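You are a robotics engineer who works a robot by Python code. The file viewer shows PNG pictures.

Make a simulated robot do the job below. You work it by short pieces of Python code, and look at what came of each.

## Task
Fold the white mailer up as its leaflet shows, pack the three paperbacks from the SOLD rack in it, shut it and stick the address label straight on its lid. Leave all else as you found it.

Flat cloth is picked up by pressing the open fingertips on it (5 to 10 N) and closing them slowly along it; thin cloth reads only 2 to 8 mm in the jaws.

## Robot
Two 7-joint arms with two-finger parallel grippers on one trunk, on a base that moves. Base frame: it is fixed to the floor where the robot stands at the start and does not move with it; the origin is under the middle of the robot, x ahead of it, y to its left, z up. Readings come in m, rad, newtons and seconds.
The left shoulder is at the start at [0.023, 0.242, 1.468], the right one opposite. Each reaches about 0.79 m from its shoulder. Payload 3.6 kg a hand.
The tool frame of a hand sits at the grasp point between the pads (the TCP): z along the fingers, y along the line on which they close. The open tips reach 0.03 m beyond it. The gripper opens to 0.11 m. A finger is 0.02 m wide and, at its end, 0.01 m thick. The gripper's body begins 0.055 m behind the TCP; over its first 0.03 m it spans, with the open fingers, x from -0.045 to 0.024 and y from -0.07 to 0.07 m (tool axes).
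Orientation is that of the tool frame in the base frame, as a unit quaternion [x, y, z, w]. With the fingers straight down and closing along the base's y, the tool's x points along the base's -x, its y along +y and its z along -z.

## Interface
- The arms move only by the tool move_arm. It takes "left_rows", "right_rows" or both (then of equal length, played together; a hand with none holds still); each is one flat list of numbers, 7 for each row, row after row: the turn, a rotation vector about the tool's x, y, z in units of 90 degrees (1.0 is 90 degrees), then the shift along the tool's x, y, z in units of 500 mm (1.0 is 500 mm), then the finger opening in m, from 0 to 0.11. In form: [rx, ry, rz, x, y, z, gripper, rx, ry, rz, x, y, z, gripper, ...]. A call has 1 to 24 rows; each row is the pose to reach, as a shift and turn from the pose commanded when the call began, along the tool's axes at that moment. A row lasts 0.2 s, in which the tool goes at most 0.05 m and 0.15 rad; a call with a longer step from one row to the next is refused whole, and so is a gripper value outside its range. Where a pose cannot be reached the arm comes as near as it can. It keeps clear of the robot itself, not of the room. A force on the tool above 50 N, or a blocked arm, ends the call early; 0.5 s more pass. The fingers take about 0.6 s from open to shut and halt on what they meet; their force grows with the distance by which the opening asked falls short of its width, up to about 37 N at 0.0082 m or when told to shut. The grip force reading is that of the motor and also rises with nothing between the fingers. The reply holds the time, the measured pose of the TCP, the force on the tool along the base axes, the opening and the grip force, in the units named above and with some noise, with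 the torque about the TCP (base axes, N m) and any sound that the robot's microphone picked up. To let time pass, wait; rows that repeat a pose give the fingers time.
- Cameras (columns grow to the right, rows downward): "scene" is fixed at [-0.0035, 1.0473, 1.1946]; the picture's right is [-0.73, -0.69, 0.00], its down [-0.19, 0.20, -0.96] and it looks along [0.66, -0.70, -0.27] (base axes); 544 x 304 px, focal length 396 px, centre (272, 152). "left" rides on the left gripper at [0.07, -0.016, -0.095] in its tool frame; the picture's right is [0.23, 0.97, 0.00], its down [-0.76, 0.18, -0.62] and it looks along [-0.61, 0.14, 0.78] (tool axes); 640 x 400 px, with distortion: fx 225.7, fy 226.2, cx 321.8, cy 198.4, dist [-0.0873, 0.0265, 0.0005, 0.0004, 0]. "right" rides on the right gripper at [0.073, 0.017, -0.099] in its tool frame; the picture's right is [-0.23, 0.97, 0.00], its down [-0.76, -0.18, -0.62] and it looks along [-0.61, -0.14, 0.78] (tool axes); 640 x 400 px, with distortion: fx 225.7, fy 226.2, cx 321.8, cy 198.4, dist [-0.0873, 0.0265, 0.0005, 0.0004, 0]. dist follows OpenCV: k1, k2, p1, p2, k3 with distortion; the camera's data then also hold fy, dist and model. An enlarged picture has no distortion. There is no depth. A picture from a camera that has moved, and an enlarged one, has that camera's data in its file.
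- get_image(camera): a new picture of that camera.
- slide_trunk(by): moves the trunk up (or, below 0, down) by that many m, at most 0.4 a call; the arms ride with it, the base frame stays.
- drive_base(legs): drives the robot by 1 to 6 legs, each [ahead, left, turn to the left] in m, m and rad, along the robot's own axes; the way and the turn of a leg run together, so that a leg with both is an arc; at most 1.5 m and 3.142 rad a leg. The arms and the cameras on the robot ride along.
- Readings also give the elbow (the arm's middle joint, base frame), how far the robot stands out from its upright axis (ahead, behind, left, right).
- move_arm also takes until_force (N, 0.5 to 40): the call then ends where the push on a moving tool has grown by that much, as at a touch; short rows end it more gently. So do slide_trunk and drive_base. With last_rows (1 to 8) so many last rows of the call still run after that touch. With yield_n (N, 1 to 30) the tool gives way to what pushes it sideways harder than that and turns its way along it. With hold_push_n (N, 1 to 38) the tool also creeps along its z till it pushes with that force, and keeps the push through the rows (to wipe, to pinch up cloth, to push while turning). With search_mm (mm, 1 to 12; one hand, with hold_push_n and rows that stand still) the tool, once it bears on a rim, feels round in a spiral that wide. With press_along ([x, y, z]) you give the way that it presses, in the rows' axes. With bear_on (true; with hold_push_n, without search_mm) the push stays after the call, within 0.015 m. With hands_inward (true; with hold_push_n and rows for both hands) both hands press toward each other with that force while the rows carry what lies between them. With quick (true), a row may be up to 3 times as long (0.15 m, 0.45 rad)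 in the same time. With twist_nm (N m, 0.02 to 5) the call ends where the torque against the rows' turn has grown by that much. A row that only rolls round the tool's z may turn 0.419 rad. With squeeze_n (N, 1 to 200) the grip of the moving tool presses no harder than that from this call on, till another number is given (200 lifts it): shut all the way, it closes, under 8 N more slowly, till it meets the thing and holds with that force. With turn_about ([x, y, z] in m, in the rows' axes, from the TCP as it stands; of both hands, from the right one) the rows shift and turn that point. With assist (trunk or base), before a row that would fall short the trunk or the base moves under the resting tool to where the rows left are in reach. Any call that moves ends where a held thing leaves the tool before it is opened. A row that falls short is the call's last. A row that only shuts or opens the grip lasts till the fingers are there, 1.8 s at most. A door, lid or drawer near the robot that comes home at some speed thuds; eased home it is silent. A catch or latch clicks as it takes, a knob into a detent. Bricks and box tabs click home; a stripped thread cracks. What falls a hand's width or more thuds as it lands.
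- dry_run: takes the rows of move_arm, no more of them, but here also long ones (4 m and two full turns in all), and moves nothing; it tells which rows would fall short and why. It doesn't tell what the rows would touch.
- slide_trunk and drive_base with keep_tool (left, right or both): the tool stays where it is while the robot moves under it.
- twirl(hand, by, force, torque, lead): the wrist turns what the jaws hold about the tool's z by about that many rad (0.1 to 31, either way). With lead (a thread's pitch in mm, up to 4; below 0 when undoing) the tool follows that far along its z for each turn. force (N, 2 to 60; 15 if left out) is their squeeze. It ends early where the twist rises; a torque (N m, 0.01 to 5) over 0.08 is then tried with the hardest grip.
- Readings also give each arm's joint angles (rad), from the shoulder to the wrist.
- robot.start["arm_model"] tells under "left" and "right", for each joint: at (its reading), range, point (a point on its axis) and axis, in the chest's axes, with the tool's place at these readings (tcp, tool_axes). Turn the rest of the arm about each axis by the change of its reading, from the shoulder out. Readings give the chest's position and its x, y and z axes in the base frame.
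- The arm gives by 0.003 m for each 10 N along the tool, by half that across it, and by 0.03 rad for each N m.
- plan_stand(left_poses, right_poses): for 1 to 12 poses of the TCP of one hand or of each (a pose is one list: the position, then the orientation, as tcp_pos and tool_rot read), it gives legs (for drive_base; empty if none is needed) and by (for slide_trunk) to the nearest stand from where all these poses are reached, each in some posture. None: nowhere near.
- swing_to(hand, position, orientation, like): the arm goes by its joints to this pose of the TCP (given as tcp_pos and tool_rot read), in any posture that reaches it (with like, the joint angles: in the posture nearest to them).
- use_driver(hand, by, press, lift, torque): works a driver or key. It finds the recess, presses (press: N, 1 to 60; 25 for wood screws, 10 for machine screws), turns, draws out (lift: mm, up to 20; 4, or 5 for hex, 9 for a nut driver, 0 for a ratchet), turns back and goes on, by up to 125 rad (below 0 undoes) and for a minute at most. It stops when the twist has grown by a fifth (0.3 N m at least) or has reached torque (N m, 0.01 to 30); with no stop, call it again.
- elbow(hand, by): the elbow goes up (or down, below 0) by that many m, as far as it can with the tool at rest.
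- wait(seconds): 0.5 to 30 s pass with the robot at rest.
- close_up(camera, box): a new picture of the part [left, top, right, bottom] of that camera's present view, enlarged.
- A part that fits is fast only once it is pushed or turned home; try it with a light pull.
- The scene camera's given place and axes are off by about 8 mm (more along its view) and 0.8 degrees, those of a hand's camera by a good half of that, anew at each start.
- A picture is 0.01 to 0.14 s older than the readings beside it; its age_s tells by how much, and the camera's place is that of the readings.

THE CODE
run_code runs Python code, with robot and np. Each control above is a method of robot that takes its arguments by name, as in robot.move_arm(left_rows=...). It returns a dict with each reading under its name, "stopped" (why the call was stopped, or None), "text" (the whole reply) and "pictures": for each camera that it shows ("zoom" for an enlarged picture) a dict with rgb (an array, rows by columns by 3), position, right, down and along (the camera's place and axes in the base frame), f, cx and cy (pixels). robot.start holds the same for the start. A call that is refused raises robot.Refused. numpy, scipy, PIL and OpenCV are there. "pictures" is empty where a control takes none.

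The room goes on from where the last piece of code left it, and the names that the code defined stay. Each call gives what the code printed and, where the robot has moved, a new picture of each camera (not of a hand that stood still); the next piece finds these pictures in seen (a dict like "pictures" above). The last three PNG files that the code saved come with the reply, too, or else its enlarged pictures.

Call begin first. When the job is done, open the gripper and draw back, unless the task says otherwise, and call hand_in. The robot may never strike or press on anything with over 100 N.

Request:
begin()

```text
The code runs in /workdir/runs/start0.
time_s: 0.0
left_tcp_pos: [0.3469, 0.0286, 1.0075]
left_tool_rot: [0.0, 1.0, 0.0, 0.0]
left_force: [0.8, 0.1, 0.4]
left_ft_torque: [-0.04, -0.02, 0.02]
left_grip_width: 0.11
left_gripper_force: 0.1
left_joint angles: [0.23, -0.08, -0.625, 1.539, 0.845, -2.203, 1.419]
left_elbow: [0.114, 0.1986, 1.1723]
right_tcp_pos: [0.3519, -0.3187, 1.0354]
right_tool_rot: [0.0, 1.0, 0.0, 0.0]
right_force: [-0.4, -0.5, 1.3]
right_ft_torque: [0.0, 0.02, -0.01]
right_grip_width: 0.1099
right_gripper_force: 0.0
right_joint angles: [0.126, -0.103, 0.339, 1.813, 2.077, 2.417, 1.847]
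right_elbow: [0.0871, -0.2173, 1.1603]
trunk travel left (down, up): [-0.581, 0.182]
robot x, y, heading: [-0.0042, 0.0007, -0.001]
stands out: [0.406, 0.27, 0.301, 0.388]
chest position: [0.0041, -0.0008, 1.4672]
chest axes: [[1.0, 0.0, -0.0097], [0.0, 1.0, 0.0001], [0.0097, -0.0001, 1.0]]
at 0 s; pictures: scene, right, left
```

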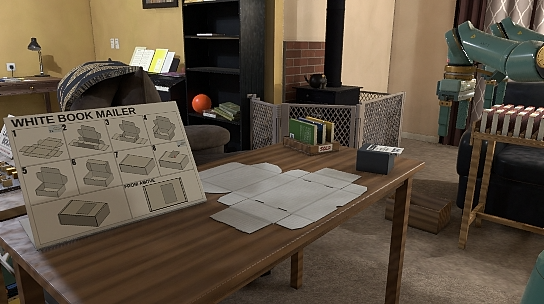

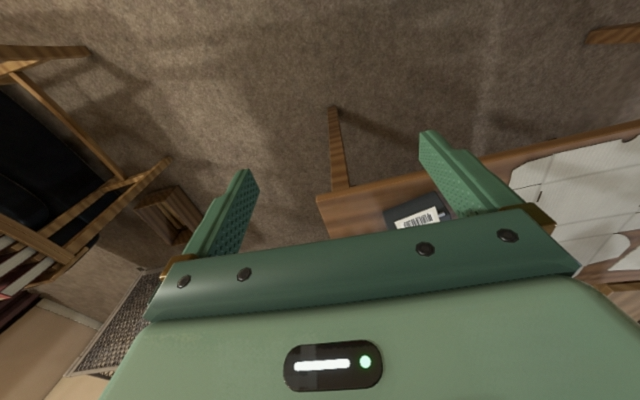

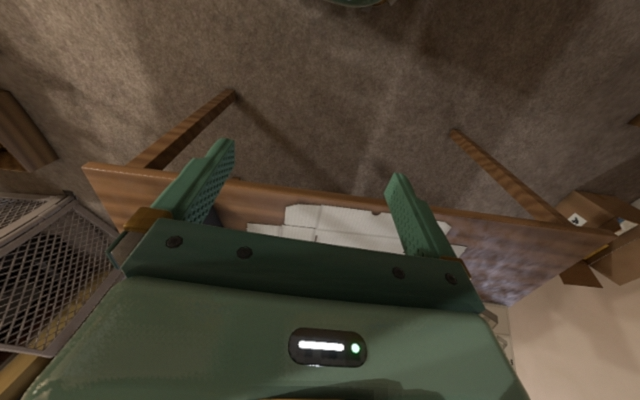

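```python
from PIL import Image
print(robot.start.keys())
print(robot.start['arm_model'])
for i,b in enumerate([[0,95,215,255],[190,130,410,250],[270,100,420,180]]):
    r=robot.close_up(camera='scene',box=b)
    p=r['pictures']['zoom']; print(p['rgb'].shape,{k:v for k,v in p.items() if k!='rgb'})
    Image.fromarray(p['rgb']).save(f'z{i}.png')
```

```text
dict_keys(['stopped', 'text', 'time_s', 'left_tcp_pos', 'left_tool_rot', 'left_force', 'left_ft_torque', 'left_grip_width', 'left_gripper_force', 'left_joint angles', 'left_elbow', 'right_tcp_pos', 'right_tool_rot', 'right_force', 'right_ft_torque', 'right_grip_width', 'right_gripper_force', 'right_joint angles', 'right_elbow', 'trunk travel left (down, up)', 'robot x, y, heading', 'stands out', 'chest position', 'chest axes', 'pictures', 'arm_model'])
{'left': {'at': [0.23108, -0.08081, -0.62553, 1.53886, 0.84491, -2.20313, 1.4186], 'range': [[-1.15192, 2.96706], [-0.40143, 2.56563], [-2.56563, 2.56563], [0.03491, 2.51327], [-2.86234, 2.86234], [-2.86234, 2.86234], [-3.00197, 3.00197]], 'point': [[0.0196, 0.1738, 0.0002], [0.0196, 0.2418, 0.0002], [0.041, 0.2343, -0.0906], [0.1136, 0.1996, -0.2957], [0.1919, 0.1438, -0.3057], [0.3456, 0.0291, -0.2664], [0.3462, 0.0291, -0.3214]], 'axis': [[0.0, -1.0, 0.0001], [0.9734, 0.0, 0.2293], [-0.2285, 0.0807, 0.9702], [-0.5849, -0.808, -0.0705], [-0.7851, 0.5859, -0.2007], [-0.8607, -0.1313, 0.4918], [-0.0097, 0.0, 1.0]], 'slides': [False, False, False, False, False, False, False], 'tcp': [0.3475, 0.0291, -0.4564], 'tool_axes': [[-1.0, -0.0001, -0.0097], [-0.0001, 1.0, 0.0], [0.0097, 0.0, -1.0]]}, 'right': {'at': [0.12636, -0.10332, 0.33894, 1.81375, 2.07642, 2.41746, 1.84638], 'range': [[-1.15192, 2.96706], [-0.40143, 2.56563], [-2.56563, 2.56563], [0.03491, 2.51327], [-2.86234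, 2.86234], [-2.86234, 2.86234], [-3.00197, 3.00197]], 'point': [[0.0196, -0.1736, 0.0003], [0.0196, -0.2416, 0.0003], [0.0313, -0.2319, -0.0921], [0.0862, -0.2191, -0.3051], [0.1776, -0.2504, -0.3029], [0.3504, -0.3181, -0.2403], [0.3509, -0.3181, -0.2953]], 'axis': [[0.0, -1.0, 0.0001], [-0.992, 0.0, -0.1263], [0.1256, 0.103, -0.9867], [-0.3175, -0.9381, -0.1383], [0.8821, -0.3457, 0.32], [0.838, 0.236, -0.492], [0.0097, 0.0003, -1.0]], 'slides': [False, False, False, False, False, False, False], 'tcp': [0.3522, -0.318, -0.4303], 'tool_axes': [[-1.0, -0.0002, -0.0097], [-0.0002, 1.0, 0.0003], [0.0097, 0.0003, -1.0]]}}
(304, 544, 3) {'position': array([-0.0035,  1.0473,  1.1946]), 'right': array([-0.7252, -0.6885,  0.    ]), 'down': array([-0.188,  0.198, -0.962]), 'along': array([ 0.6624, -0.6977, -0.273 ]), 'f': 753.0, 'cx': 516.8, 'cy': 108.3, 'age_s': 0.028}
(304, 544, 3) {'position': array([-0.0035,  1.0473,  1.1946]), 'right': array([-0.7252, -0.6885,  0.    ]), 'down': array([-0.188,  0.198, -0.962]), 'along': array([ 0.6624, -0.6977, -0.273 ]), 'f': 980.0, 'cx': 202.8, 'cy': 58.0, 'age_s': 0.028}
(304, 544, 3) {'position': array([-0.0035,  1.0473,  1.1946]), 'right': array([-0.7252, -0.6885,  0.    ]), 'down': array([-0.188,  0.198, -0.962]), 'along': array([ 0.6624, -0.6977, -0.273 ]), 'f': 1437.3, 'cx': 7.3, 'cy': 195.5, 'age_s': 0.028}
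at 0 s; pictures: z0.png, z1.png, z2.png
```

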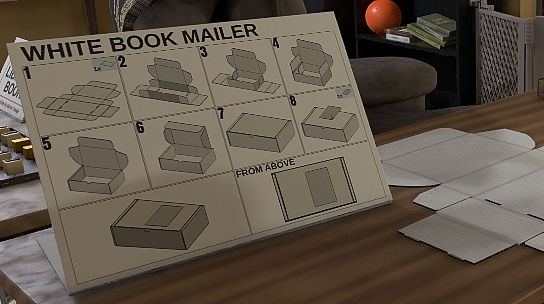

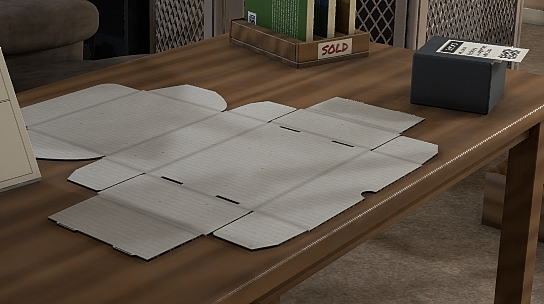

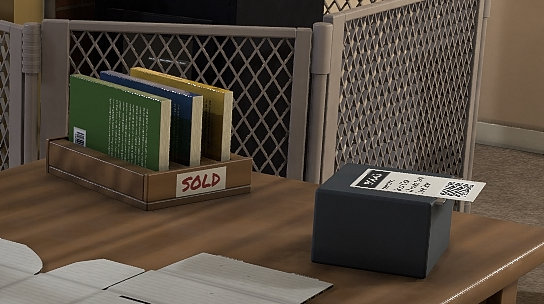

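```python
def zoom(cam,b,name=None,up=1):
    r=robot.close_up(camera=cam,box=b)
    p=r['pictures']['zoom']
    im=Image.fromarray(p['rgb'])
    if up!=1: im=im.resize((im.width*up,im.height*up),Image.LANCZOS)
    if name: im.save(name)
    return p
ims=[]
for b in [[5,115,95,166],[75,108,185,165],[12,155,112,206],[90,140,195,196],[25,187,125,243],[110,172,205,225]]:
    ims.append(zoom('scene',b)['rgb'])
for k in range(3):
    Image.fromarray(np.vstack(ims[2*k:2*k+2])).resize((1088,1216),Image.LANCZOS).save(f'z{k}.png')
```

```text
at 0 s; pictures: z0.png, z1.png, z2.png
```

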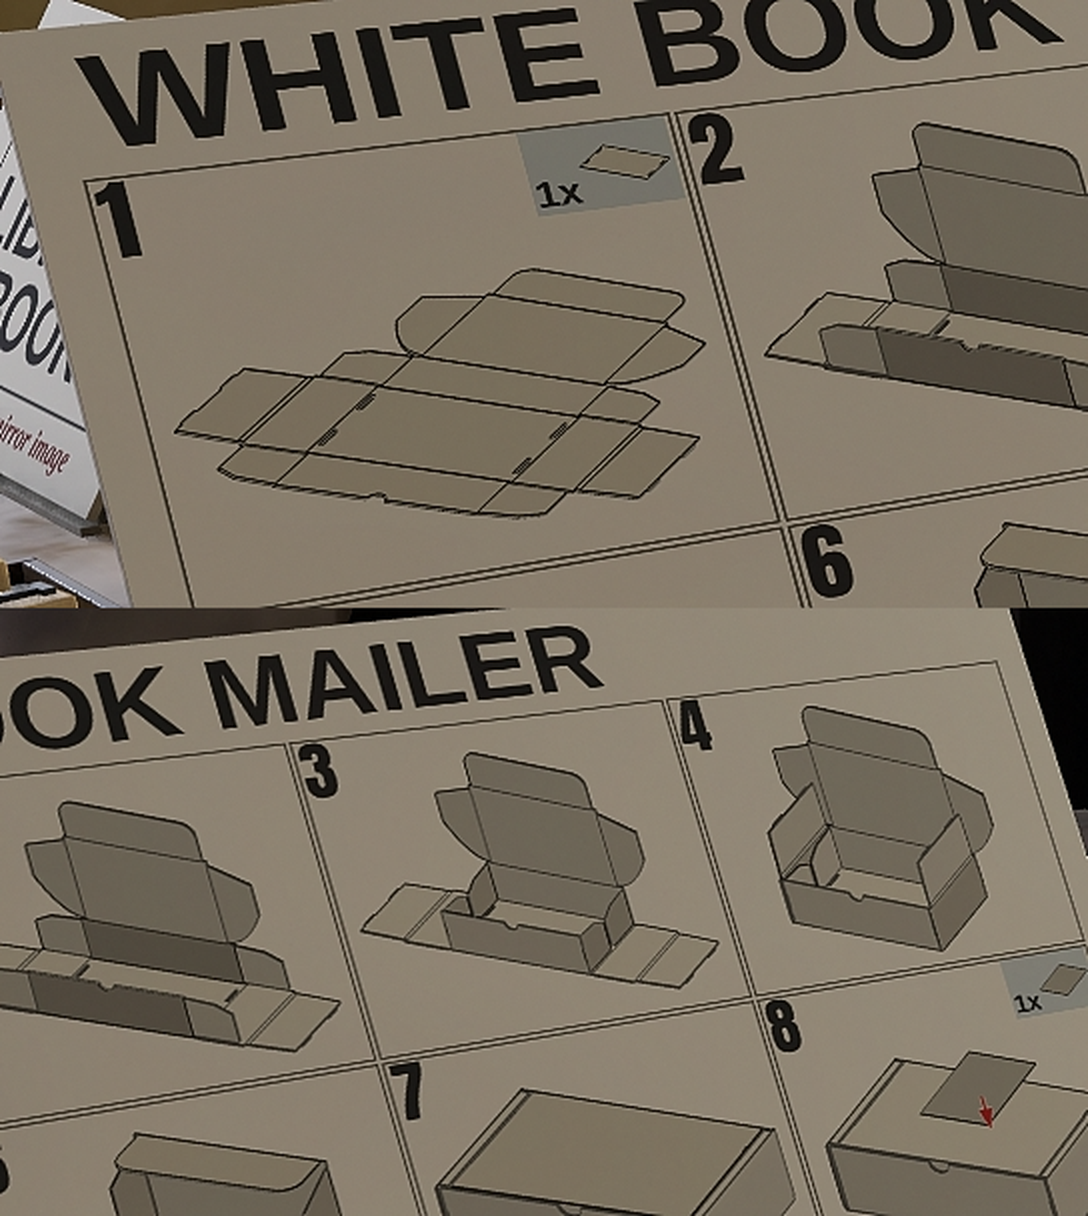

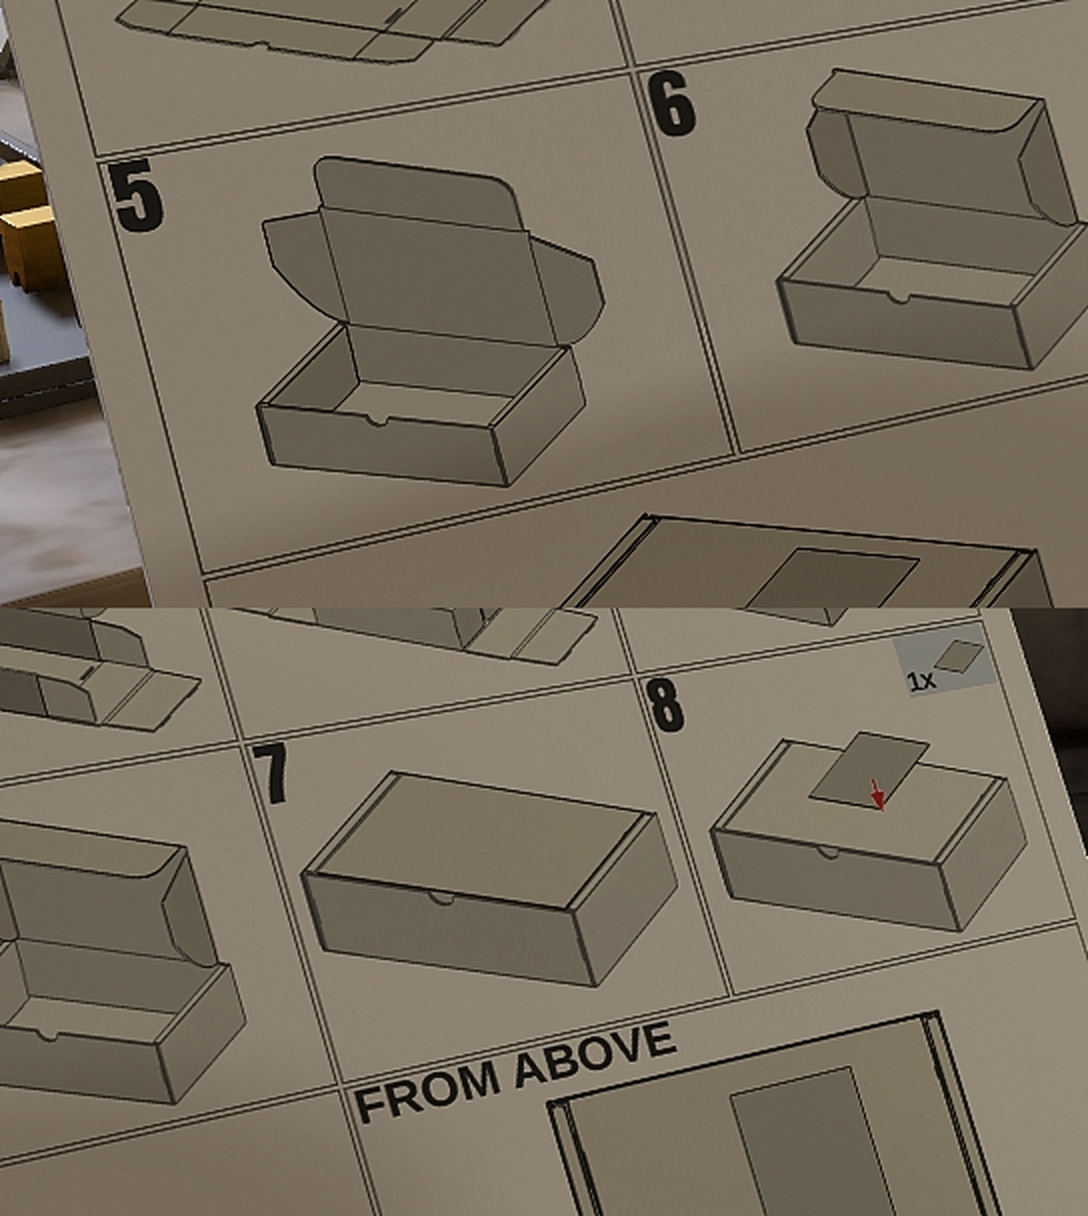

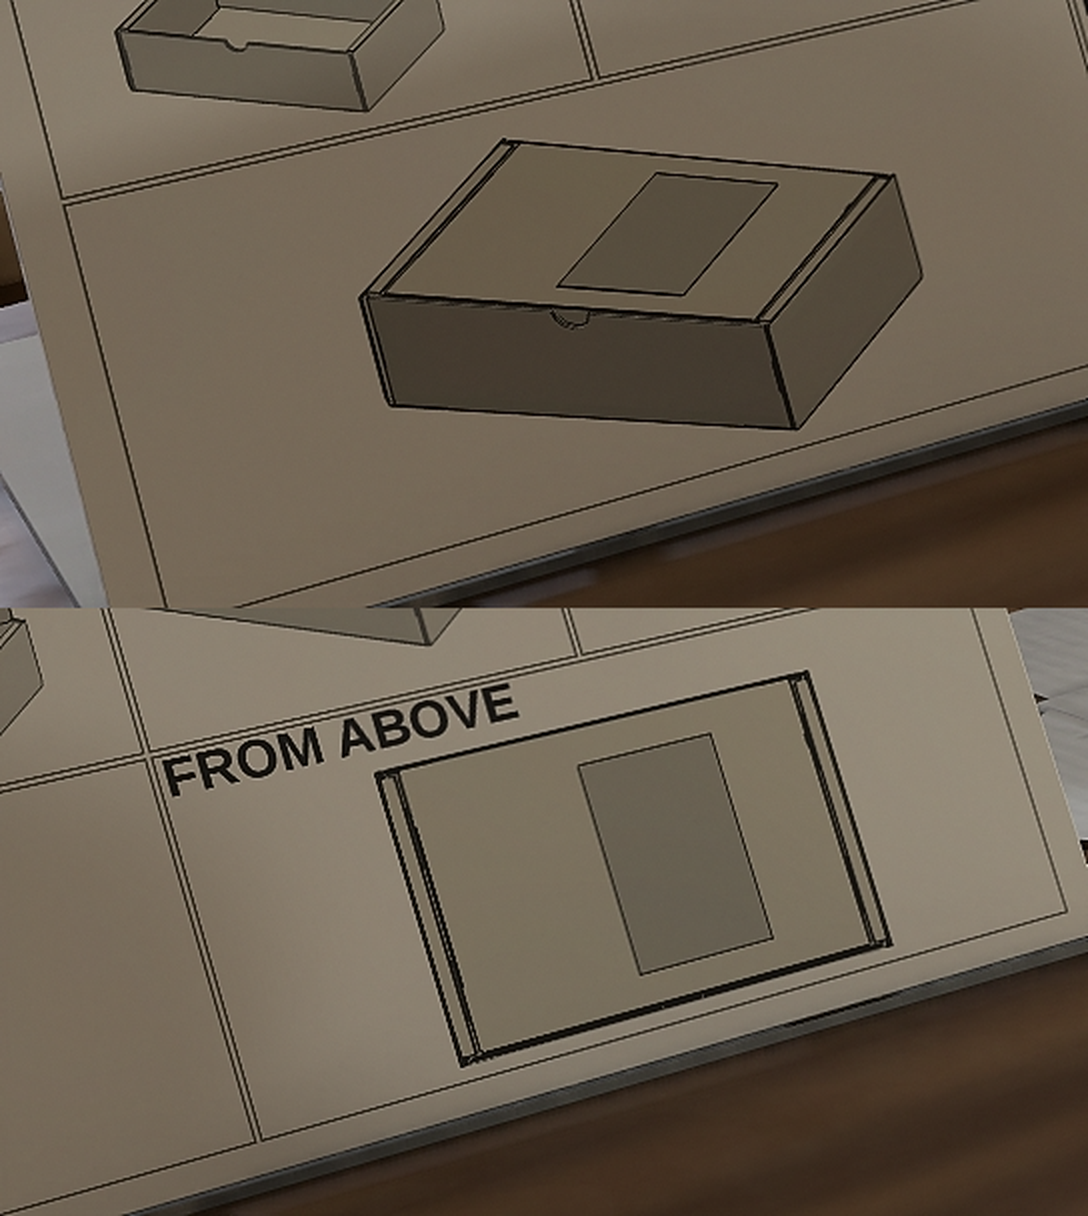

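```python
import cv2
from scipy.spatial.transform import Rotation as Rot, Slerp
np.set_printoptions(precision=4,suppress=True,linewidth=150)
A=np.array
def ray(p,u,v):
    if 'dist' in p and p.get('dist') is not None:
        K=A([[p['f'],0,p['cx']],[0,p.get('fy',p['f']),p['cy']],[0,0,1]])
        x,y=cv2.undistortPointsIter(A([[[u,v]]],float),K,A(p['dist'],float),None,None,(3,100,1e-9))[0,0]
    else:
        x=(u-p['cx'])/p['f'];y=(v-p['cy'])/p['f']
    d=A(p['along'])+x*A(p['right'])+y*A(p['down'])
    return A(p['position']),d/np.linalg.norm(d)
def onz(p,u,v,z):
    o,d=ray(p,u,v);return o+d*(z-o[2])/d[2]
def proj(p,P):
    P=np.atleast_2d(P)-A(p['position'])
    c=np.stack([P@A(p['right']),P@A(p['down']),P@A(p['along'])],1)
    x=c[:,0]/c[:,2];y=c[:,1]/c[:,2]
    if p.get('dist') is not None:
        k1,k2,p1,p2,k3=p['dist'];r2=x*x+y*y
        f=1+k1*r2+k2*r2**2+k3*r2**3
        x,y=x*f+2*p1*x*y+p2*(r2+2*x*x),y*f+p1*(r2+2*y*y)+2*p2*x*y
    return np.stack([x*p['f']+p['cx'],y*p.get('fy',p['f'])+p['cy']],1)
def tri(obs):
    M=np.zeros((3,3));b=np.zeros(3);rs=[]
    for p,u,v in obs:
        o,d=ray(p,u,v);Q=np.eye(3)-np.outer(d,d);M+=Q;b+=Q@o;rs.append((o,Q))
    X=np.linalg.solve(M,b)
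    return X,[round(float(np.linalg.norm(Q@(X-o))),4) for o,Q in rs]
S0=robot.start['pictures']
print({k:v for k,v in S0['left'].items() if k!='rgb'})
print('table corner',tri([(S0['scene'],424,162),(S0['right'],316,196),(S0['left'],83,165)]))
for n,(u,v) in dict(frontnotch=(339,203),sideL_front=(250,233),sideL_back=(210,216),sideR_front=(361,176),sideR_back=(327,168),lid=(234,162),printer=(387,174),rack=(312,155),leaf1=(207,201),leaf2=(38,248)).items():
    print(n,onz(S0['scene'],u,v,0.75))
```

```text
{'position': array([0.2773, 0.0112, 1.1013]), 'right': array([-0.2269,  0.9739,  0.001 ]), 'down': array([0.7625, 0.177 , 0.6224]), 'along': array([ 0.606 ,  0.1419, -0.7827]), 'f': 225.7, 'cx': 321.8, 'cy': 198.4, 'fy': 226.2, 'dist': array([-0.0873,  0.0265,  0.0005,  0.0004,  0.    ]), 'model': 'radial', 'age_s': 0.025}
table corner (array([ 0.5665, -0.3809,  0.7525]), [0.0038, 0.0005, 0.0033])
frontnotch [0.5742 0.1637 0.75  ]
sideL_front [0.6253 0.4613 0.75  ]
sideL_back [0.7703 0.4681 0.75  ]
sideR_front [ 0.6517 -0.0806  0.75  ]
sideR_back [ 0.7866 -0.0723  0.75  ]
lid [1.0841 0.11   0.75  ]
printer [ 0.5979 -0.1602  0.75  ]
rack [ 0.9289 -0.1673  0.75  ]
leaf1 [0.8564 0.4117 0.75  ]
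leaf2 [0.9147 0.8336 0.75  ]
at 0 s; pictures: none, as the robot has not moved
```

```python
ST={'r':robot.start}
CMD={}
def meas(h,r=None):
    r=r or ST['r'];return A(r[h+'_tcp_pos'],float),Rot.from_quat(r[h+'_tool_rot'])
def sync(h=None):
    for k in ([h] if h else ['left','right']):
        p,R=meas(k);g=CMD[k][2] if k in CMD else 0.11
        CMD[k]=[p,R,g]
sync()
def upd(r):
    ST['r']=r;return r
def rep(r=None,hs=('left','right')):
    r=r or ST['r']
    for h in hs:
        p,R=meas(h,r)
        print(h,'p',p,'z',R.as_matrix()[:,2].round(2),'x',R.as_matrix()[:,0].round(2),'F',A(r[h+'_force']),'w',r[h+'_grip_width'],'gf',r[h+'_gripper_force'],'err',((p-CMD[h][0])*1000).round(1))
    extra=[l for l in r['text'].split('\n') if any(w in l.lower() for w in ['sound','heard','click','thud','short','stopp'])]
    if r['stopped'] or extra: print('STOP:',r['stopped'],extra)
def ori(z,x):
    z=A(z,float);z/=np.linalg.norm(z);x=A(x,float);x=x-z*(x@z);x/=np.linalg.norm(x)
    return Rot.from_matrix(np.stack([x,np.cross(z,x),z],1))
def oriy(z,y):
    z=A(z,float);z/=np.linalg.norm(z);y=A(y,float);y=y-z*(y@z);y/=np.linalg.norm(y)
    return Rot.from_matrix(np.stack([np.cross(y,z),y,z],1))
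def row(h,p,R,g):
    p0,R0,_=CMD[h]
    return list((R0.inv()*R).as_rotvec()/(np.pi/2))+list(R0.inv().apply(A(p)-p0)/0.5)+[float(np.clip(g,0,0.11))]
def fill(h,wps):
    out=[];p,R,g=CMD[h]
    for w in wps:
        p=A(w[0],float) if w[0] is not None else p
        R=w[1] if len(w)>1 and w[1] is not None else R
        g=w[2] if len(w)>2 and w[2] is not None else g
        out.append((p,R,g))
    return out
def dense(W,step,astep):
    hs=list(W);cur={h:tuple(CMD[h]) for h in hs};out={h:[] for h in hs}
    for i in range(len(W[hs[0]])):
        n=1
        for h in hs:
            p,R,g=W[h][i]
            n=max(n,int(np.ceil(np.linalg.norm(p-cur[h][0])/step-1e-6)),int(np.ceil((cur[h][1].inv()*R).magnitude()/astep-1e-6)))
        for h in hs:
            p,R,g=W[h][i];p0,R0,g0=cur[h];rv=(R0.inv()*R).as_rotvec()
            for k in range(1,n+1):
                t=k/n;out[h].append((p0+(p-p0)*t,R0*Rot.from_rotvec(rv*t),g0+(g-g0)*t))
            cur[h]=W[h][i]
    return out
def path(left=None,right=None,step=0.03,astep=0.12,quiet=False,**kw):
    W={h:fill(h,w) for h,w in (('left',left),('right',right)) if w}
    D=dense(W,step,astep);n=len(next(iter(D.values())))
    for i in range(0,n,24):
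        args={h+'_rows':[float(v) for q in D[h][i:i+24] for v in row(h,*q)] for h in D}
        r=upd(robot.move_arm(**args,**kw))
        for h in D: CMD[h]=list(D[h][i:i+24][-1])
        if r['stopped']:
            for h in D: sync(h)
            break
        if 'hold_push_n' in kw or 'yield_n' in kw:
            for h in D: sync(h)
    if not quiet or r['stopped']: rep(r,list(D))
    return r
def go(h,p=None,R=None,g=None,**kw):
    return path(**{h:[(p,R,g)]},**kw)
def rel(h,d,**kw): return go(h,CMD[h][0]+A(d),**kw)
def dry(h,wps):
    W=fill(h,wps)
    return robot.dry_run(**{h+'_rows':[float(v) for q in W for v in row(h,*q)]})['text']
def swing(h,p,R,like=None):
    kw={} if like is None else {'like':list(map(float,like))}
    r=upd(robot.swing_to(hand=h,position=[float(v) for v in p],orientation=[float(v) for v in R.as_quat()],**kw))
    if r['stopped']: sync(h)
    else: CMD[h]=[A(p,float),R,CMD[h][2]]
    rep(r,[h]);print(r[h+'_joint angles']);return r
def pose(p,R): return [float(v) for v in list(p)+list(R.as_quat())]
def pic(cam,name=None,up=1):
    p=robot.get_image(camera=cam)['pictures'][cam]
    if name:
        im=Image.fromarray(p['rgb']);im.resize((im.width*up,im.height*up),Image.LANCZOS).save(name)
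    return p
DOWN=ori([0,0,-1],[-1,0,0]);DOWNF=ori([0,0,-1],[1,0,0])
LOOK=ori([0.61,0,-0.79],[1,0,0])
print(robot.plan_stand(left_poses=[pose([0.62,0.45,0.78],DOWN),pose([0.9,0.3,0.78],DOWN),pose([1.0,0.2,0.85],LOOK)],right_poses=[pose([0.62,-0.1,0.78],DOWN),pose([0.9,0.05,0.78],DOWN),pose([0.95,-0.2,0.85],DOWN)]))
print(dry('left',[([0.55,0.25,1.15],LOOK)]))
print(dry('right',[([0.55,-0.2,1.15],LOOK)]))
```

```text
{'stopped': None, 'text': 'legs: [[0.375, 0.075, 0.0]]\nby: -0.3', 'legs': [[0.375, 0.075, 0.0]], 'by': -0.3, 'pictures': {}}
left hand would fall short: row 1 (row 1: the arm would meet the robot's body; short by 0.052 m and 0.489 rad; another posture of the arm reaches the last pose; with assist the robot looks for a place from which the rows are in reach)
every row is in reach
at 0 s; pictures: scene
```

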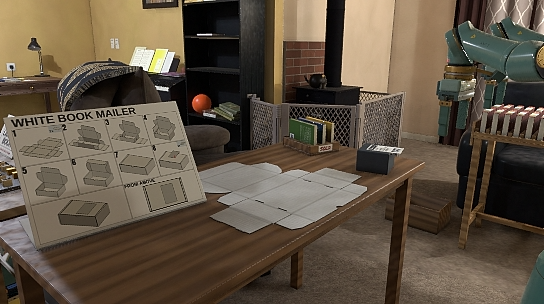

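```python
swing('right',[0.52,-0.22,1.15],LOOK)
swing('left',[0.52,0.25,1.15],LOOK)
print(ST['r']['text'])
```

```text
right p [ 0.5202 -0.2189  1.15  ] z [ 0.61  0.   -0.79] x [0.79 0.   0.61] F [0.  0.2 1.1] w 0.1099 gf 0.0 err [0.2 1.1 0. ]
[0.307, -0.141, 0.052, 1.812, 2.494, 1.738, -0.621]
left p [0.5206 0.2493 1.1494] z [ 0.61 -0.   -0.79] x [ 0.79 -0.01  0.61] F [ 0.7  0.5 -0.5] w 0.11 gf 0.0 err [ 0.6 -0.7 -0.6]
[0.873, 0.845, -1.183, 1.815, 0.918, -1.335, -1.738]
time_s: 6.2
left_tcp_pos: [0.5206, 0.2493, 1.1494]
left_tool_rot: [0.946, -0.003, 0.323, 0.0]
left_force: [0.7, 0.5, -0.5]
left_ft_torque: [0.02, -0.01, -0.03]
left_grip_width: 0.11
left_gripper_force: 0.0
left_joint angles: [0.873, 0.845, -1.183, 1.815, 0.918, -1.335, -1.738]
left_elbow: [0.2023, 0.4559, 1.3271]
right_tcp_pos: [0.52, -0.219, 1.1498]
right_tool_rot: [0.947, 0.0, 0.322, -0.002]
right_force: [0.3, 0.0, 0.3]
right_ft_torque: [0.0, 0.03, 0.03]
right_grip_width: 0.1099
right_gripper_force: 0.1
right_joint angles: [0.307, -0.141, 0.054, 1.812, 2.496, 1.738, -0.62]
right_elbow: [0.1431, -0.1977, 1.1824]
trunk travel left (down, up): [-0.581, 0.182]
robot x, y, heading: [-0.0042, 0.0007, -0.001]
stands out: [0.547, 0.27, 0.531, 0.302]
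chest position: [0.0042, -0.0005, 1.4671]
chest axes: [[1.0, 0.0, -0.0098], [0.0, 1.0, -0.0002], [0.0098, 0.0002, 1.0]]
at 6 s; pictures: scene, right, left
```

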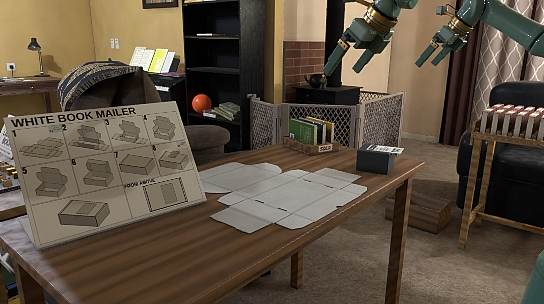

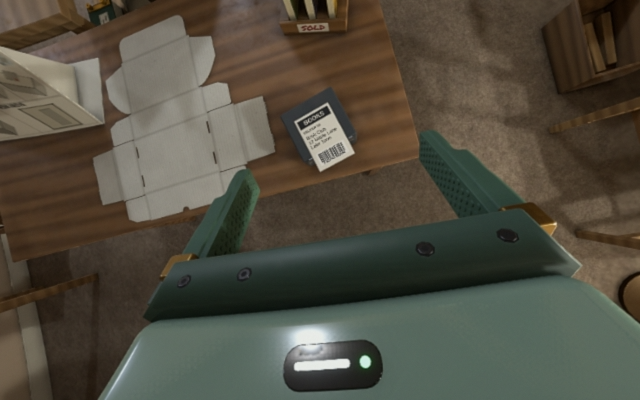

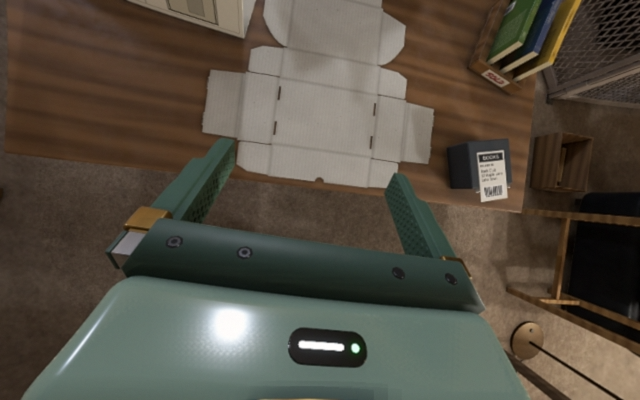

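```python
def drive(legs,**kw):
    r=upd(robot.drive_base(legs=legs,**kw));sync();rep(r);print(r['robot x, y, heading'],r['stands out'],r['chest position']);return r
def trunk(by,**kw):
    r=upd(robot.slide_trunk(by=by,**kw));sync();rep(r);print(r['trunk travel left (down, up)'],r['stands out'],r['chest position'],r['chest axes']);return r
V0={k:pic(k) for k in ['left','right']}
drive([[0.2,0.15,0]])
```

```text
left p [0.7189 0.4008 1.1496] z [ 0.61  0.   -0.79] x [0.79 0.   0.61] F [ 0.3  1.5 -0.1] w 0.11 gf 0.0 err [0. 0. 0.]
right p [ 0.7194 -0.0674  1.1501] z [ 0.61  0.   -0.79] x [0.79 0.   0.61] F [ 0.1  0.1 -1.1] w 0.1099 gf 0.0 err [0. 0. 0.]
[0.1965, 0.151, 0.001] [0.547, 0.291, 0.532, 0.301] [0.2037, 0.151, 1.4669]
at 9 s; pictures: scene, right, left
```

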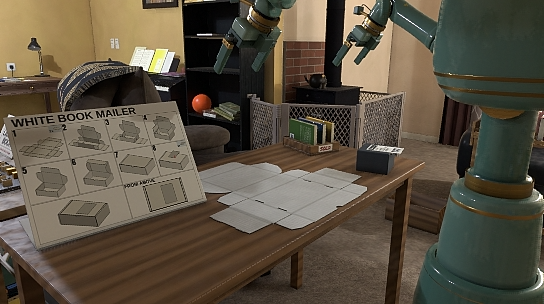

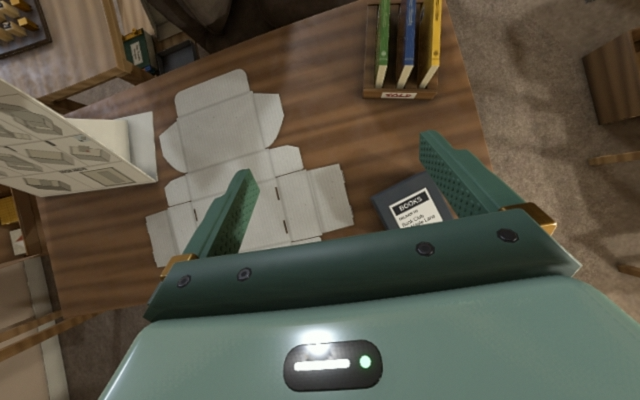

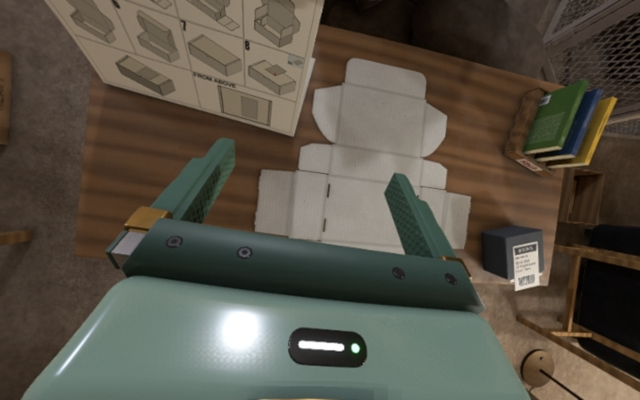

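```python
def ortho(p,z,x0,x1,y0,y1,res=0.0005,name=None,grid=0.05):
    xs=np.arange(x1,x0,-res);ys=np.arange(y1,y0,-res)
    X,Y=np.meshgrid(xs,ys,indexing='ij')
    uv=proj(p,np.stack([X.ravel(),Y.ravel(),np.full(X.size,z)],1)).astype(np.float32)
    im=cv2.remap(p['rgb'],uv[:,0].reshape(X.shape),uv[:,1].reshape(X.shape),cv2.INTER_CUBIC)
    if grid:
        for x in np.arange(np.ceil(x0/grid)*grid,x1,grid):
            i=int(round((x1-x)/res));cv2.line(im,(0,i),(12,i),(255,255,0),1);cv2.putText(im,f'{x:.2f}',(14,i+4),0,0.4,(255,255,0),1)
            for y in np.arange(np.ceil(y0/grid)*grid,y1,grid):
                j=int(round((y1-y)/res));cv2.drawMarker(im,(j,i),(255,0,0),0,5,1)
        for y in np.arange(np.ceil(y0/grid)*grid,y1,grid):
            j=int(round((y1-y)/res));cv2.putText(im,f'{y:.2f}',(j-14,12),0,0.4,(255,255,0),1)
    if name: Image.fromarray(im).save(name)
    return im
path(left=[([0.62,0.22,1.08],ori([0.7,0,-0.7],[1,0,0]))],right=[([0.66,-0.12,1.08],ori([0.7,0,-0.7],[1,0,0]))])
V1={k:pic(k) for k in ['left','right']}
ortho(V1['left'],0.753,0.52,1.14,-0.14,0.52,0.0006,'o1.png')
ortho(V1['right'],0.753,0.52,1.14,-0.42,0.52,0.0008,'o2.png')
```

```text
left p [0.6203 0.2211 1.0793] z [ 0.71  0.01 -0.71] x [ 0.71 -0.    0.71] F [ 0.2 -0.1 -0.3] w 0.11 gf 0.2 err [ 0.3  1.1 -0.7]
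right p [ 0.6591 -0.121   1.0805] z [ 0.71  0.01 -0.71] x [ 0.71 -0.    0.71] F [-0.3  0.3 -0.2] w 0.1099 gf 0.1 err [-0.9 -1.   0.5]
at 12 s; pictures: scene, right, left, o1.png, o2.png
```

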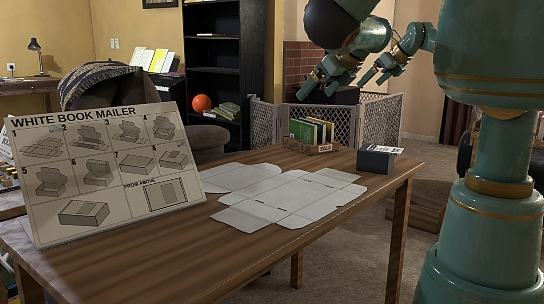

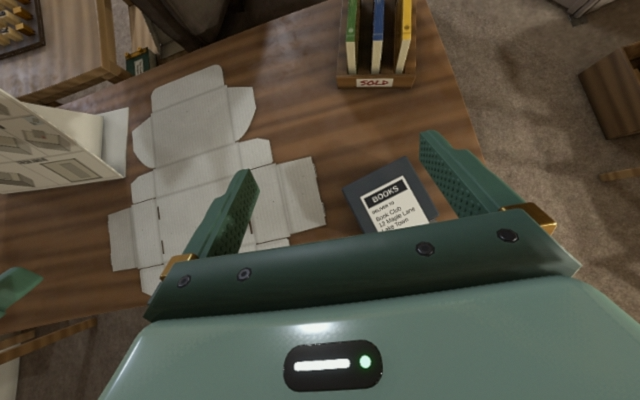

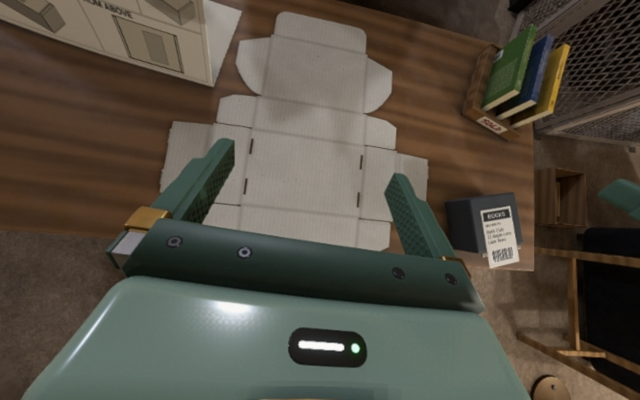

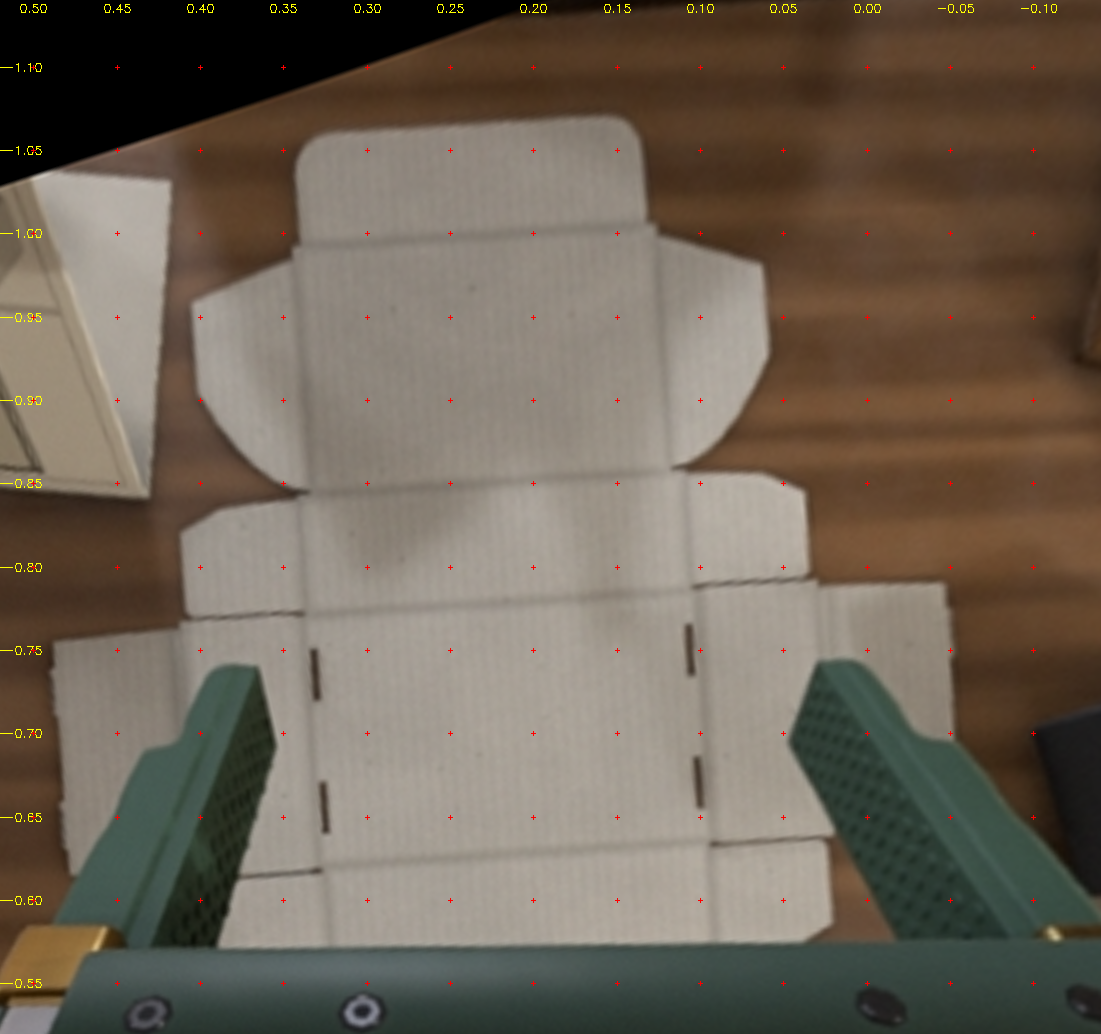

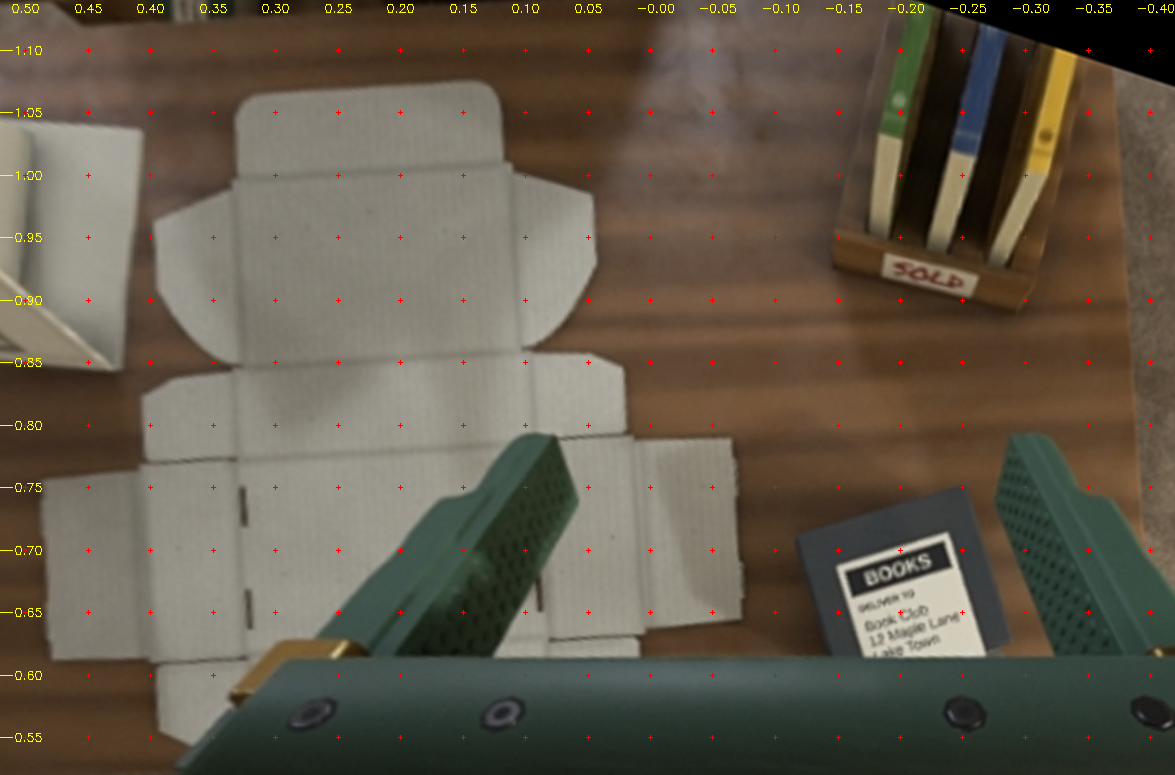

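```python
trunk(-0.15,keep_tool='both')
print(ST['r']['text'])
p=zoom('scene',[195,165,295,240],'z0.png',2)
p=zoom('scene',[280,155,380,225],'z1.png',2)
```

```text
left p [0.6212 0.22   1.0793] z [ 0.71 -0.   -0.71] x [ 0.71 -0.    0.71] F [ 0.1 -0.6 -0.6] w 0.11 gf 0.0 err [0. 0. 0.]
right p [ 0.6597 -0.1233  1.0803] z [ 0.71  0.01 -0.71] x [ 0.71 -0.    0.71] F [ 0.   0.6 -1.1] w 0.1099 gf 0.0 err [0. 0. 0.]
[-0.431, 0.332] [0.49, 0.291, 0.387, 0.343] [0.2199, 0.1506, 1.3179] [[0.9984, 0.0001, -0.0563], [-0.0001, 1.0, 0.0001], [0.0563, -0.0001, 0.9984]]
time_s: 14.3
left_tcp_pos: [0.6212, 0.22, 1.0793]
left_tool_rot: [0.924, -0.001, 0.383, 0.0]
left_force: [0.1, -0.6, -0.6]
left_ft_torque: [-0.01, 0.01, 0.03]
left_grip_width: 0.11
left_gripper_force: 0.0
left_joint angles: [0.653, 0.314, -1.012, 2.225, 0.888, -2.368, -1.211]
left_elbow: [0.4218, 0.4679, 1.0733]
right_tcp_pos: [0.6597, -0.1233, 1.0803]
right_tool_rot: [0.924, 0.0, 0.382, -0.004]
right_force: [0.0, 0.6, -1.1]
right_ft_torque: [0.0, -0.02, -0.05]
right_grip_width: 0.1099
right_gripper_force: 0.0
right_joint angles: [0.211, 0.117, 0.054, 2.276, 2.602, 2.021, -0.634]
right_elbow: [0.3132, -0.1317, 1.0157]
trunk travel left (down, up): [-0.431, 0.332]
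robot x, y, heading: [0.1964, 0.1509, 0.001]
stands out: [0.49, 0.291, 0.387, 0.343]
chest position: [0.2199, 0.1506, 1.3179]
chest axes: [[0.9984, 0.0001, -0.0563], [-0.0001, 1.0, 0.0001], [0.0563, -0.0001, 0.9984]]
at 14 s; pictures: scene, z0.png, z1.png
```

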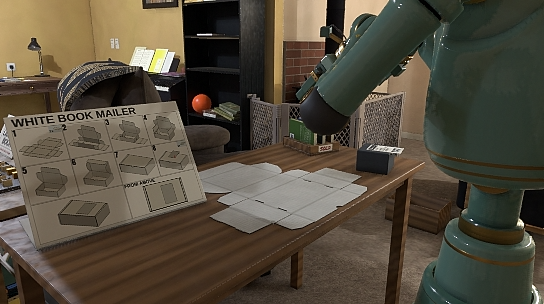

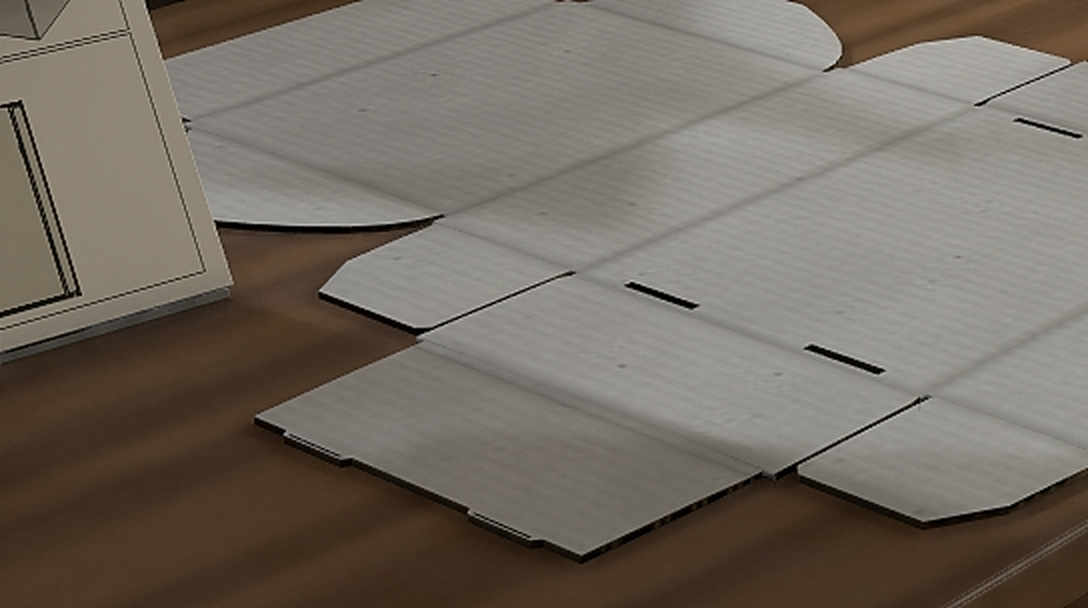

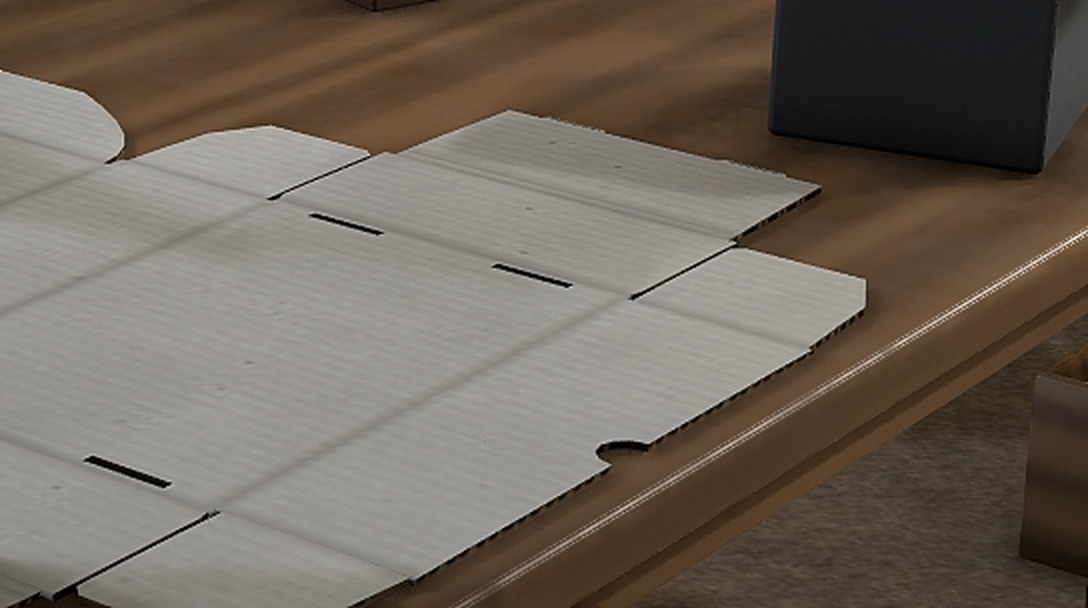

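```python
AM=robot.start['arm_model']
def fkc(h,q,all=False):
    m=AM[h];R=np.eye(3);t=np.zeros(3);pts=[];axs=[]
    for i in range(7):
        a=A(m['axis'][i]);a=a/np.linalg.norm(a);c=A(m['point'][i])
        pts.append(R@c+t);axs.append(R@a)
        Ri=Rot.from_rotvec(a*(q[i]-m['at'][i])).as_matrix()
        t=R@(c-Ri@c)+t;R=R@Ri
    p=R@A(m['tcp'])+t;Rt=R@A(m['tool_axes']).T
    return (p,Rt,A(pts),A(axs)) if all else (p,Rt)
def chest(r=None):
    r=r or ST['r'];return A(r['chest position']),A(r['chest axes']).T
def fk(h,q):
    c,C=chest();p,R,pts,axs=fkc(h,q,True);return c+C@p,C@R,pts@C.T+c
for h in ['left','right']:
    p,R,pts=fk(h,ST['r'][h+'_joint angles']);print(p,meas(h)[0],(Rot.from_matrix(R).inv()*meas(h)[1]).magnitude(),pts[3],ST['r'][h+'_elbow'])
def ik(h,p,R,q0,ch=None,it=80):
    c,C=ch or chest();pt=C.T@(A(p)-c);Rt=C.T@R.as_matrix();q=A(q0,float);rg=A(AM[h]['range'])
    for k in range(it):
        pp,RR,pts,axs=fkc(h,q,True)
        e=np.r_[pt-pp,0.3*Rot.from_matrix(Rt@RR.T).as_rotvec()]
        if np.linalg.norm(e)<2e-4: break
        J=np.vstack([np.cross(axs,pp-pts).T,0.3*axs.T])
        dq=J.T@np.linalg.solve(J@J.T+1e-4*np.eye(6),e);dq*=min(1,0.4/np.abs(dq).max())
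        q=np.clip(q+dq,rg[:,0]+0.03,rg[:,1]-0.03)
    return q,np.linalg.norm(e)
CAL={'left':[],'right':[]}
def snap(h):
    r=upd(robot.wait(seconds=0.5))
    r2=robot.close_up(camera=h,box=[130,0,510,238]);p=r2['pictures']['zoom']
    return dict(p=p,tcp=meas(h,r),full=pic(h))
def lookpose(tgt,dist,pitch,yaw,h):
    R=Rot.from_euler('z',yaw,degrees=True)*ori([np.sin(np.radians(pitch)),0,-np.cos(np.radians(pitch))],[1,0,0])
    cam=A([0.07,-0.016,-0.095]) if h=='left' else A([0.073,0.017,-0.099])
    d=A([-0.25,0,0.97])
    return A(tgt)-R.apply(cam+d*dist),R
BC=A([0.703,0.21,0.753])
go('right',[0.6,-0.25,1.08])
for dist,pitch,yaw in [(0.33,30,0),(0.33,20,-35),(0.33,15,-70),(0.40,45,-30),(0.28,10,-10),(0.33,25,20)]:
    p,R=lookpose(BC,dist,pitch,yaw,'left');print(p,dry('left',[(p,R)]))
```

```text
[0.6208 0.22   1.0795] [0.6212 0.22   1.0793] 0.003700767158583325 [0.4233 0.4653 1.074 ] [0.4218, 0.4679, 1.0733]
[ 0.6599 -0.1213  1.0807] [ 0.6597 -0.1233  1.0803] 0.0009114515249903168 [ 0.3161 -0.129   1.0156] [0.3132, -0.1317, 1.0157]
right p [ 0.5978 -0.2499  1.0796] z [ 0.71  0.01 -0.71] x [ 0.71 -0.    0.71] F [0.5 0.1 0.2] w 0.1099 gf 0.0 err [-2.2  0.1 -0.4]
[0.6013 0.194  0.9542] every row is in reach
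[0.6404 0.2343 0.9688] every row is in reach
[0.6722 0.2479 0.9737] every row is in reach
[0.5339 0.2891 0.9814] every row is in reach
[0.67   0.1996 0.9269] every row is in reach
[0.6297 0.1663 0.9623] every row is in reach
at 16 s; pictures: scene, right
```

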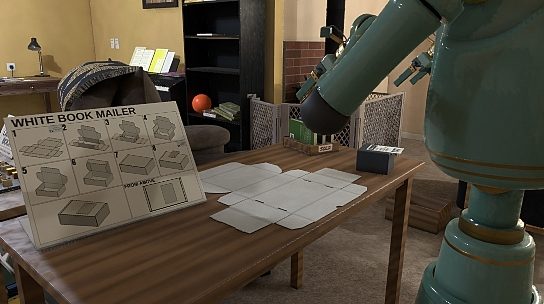

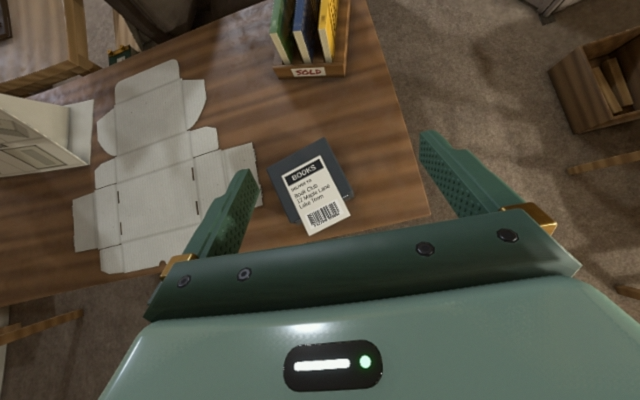

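```python
for dist,pitch,yaw in [(0.33,30,0),(0.33,20,-35),(0.33,15,-70),(0.40,45,-30),(0.28,10,-10),(0.33,25,20)]:
    p,R=lookpose(BC,dist,pitch,yaw,'left');go('left',p,R,step=0.04,astep=0.14)
    CAL['left'].append(snap('left'))
ims=[ortho(c['p'],0.753,0.54,0.88,0.0,0.42,0.001) for c in CAL['left']]
Image.fromarray(np.vstack([np.hstack(ims[:3]),np.hstack(ims[3:])])).save('o1.png')
print({k:v for k,v in CAL['left'][0]['p'].items() if k!='rgb'},CAL['left'][0]['p']['rgb'].shape)
```

```text
left p [0.6006 0.1936 0.9532] z [ 0.5  -0.   -0.87] x [ 0.87 -0.    0.5 ] F [ 0.4  0.1 -0.4] w 0.11 gf 0.0 err [-0.7 -0.4 -1. ]
left p [0.6391 0.2332 0.9704] z [ 0.28 -0.2  -0.94] x [ 0.77 -0.54  0.34] F [-0.1  0.1  0.8] w 0.11 gf 0.0 err [-1.3 -1.1  1.6]
left p [0.6709 0.2467 0.9728] z [ 0.09 -0.24 -0.97] x [ 0.33 -0.91  0.25] F [-0.3 -0.3 -0.1] w 0.11 gf 0.0 err [-1.3 -1.2 -0.9]
left p [0.5322 0.2895 0.9805] z [ 0.61 -0.35 -0.71] x [ 0.61 -0.35  0.71] F [-0.1 -0.2 -0.1] w 0.11 gf 0.1 err [-1.7  0.4 -0.9]
left p [0.6684 0.2005 0.9263] z [ 0.17 -0.03 -0.99] x [ 0.97 -0.18  0.17] F [ 0.1  0.4 -0.4] w 0.11 gf 0.0 err [-1.6  0.9 -0.6]
left p [0.6274 0.1675 0.9616] z [ 0.4   0.14 -0.9 ] x [0.85 0.31 0.43] F [-0.2  0.  -0.6] w 0.11 gf 0.0 err [-2.3  1.2 -0.7]
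{'position': array([0.6149, 0.2092, 1.0688]), 'right': array([ 0.1928, -0.9747,  0.1132]), 'down': array([-0.972 , -0.174 ,  0.1581]), 'along': array([-0.1343, -0.1405, -0.9809]), 'f': 350.5, 'cx': 323.3, 'cy': 332.0, 'age_s': 0.026} (397, 640, 3)
at 28 s; pictures: scene, left, o1.png
```

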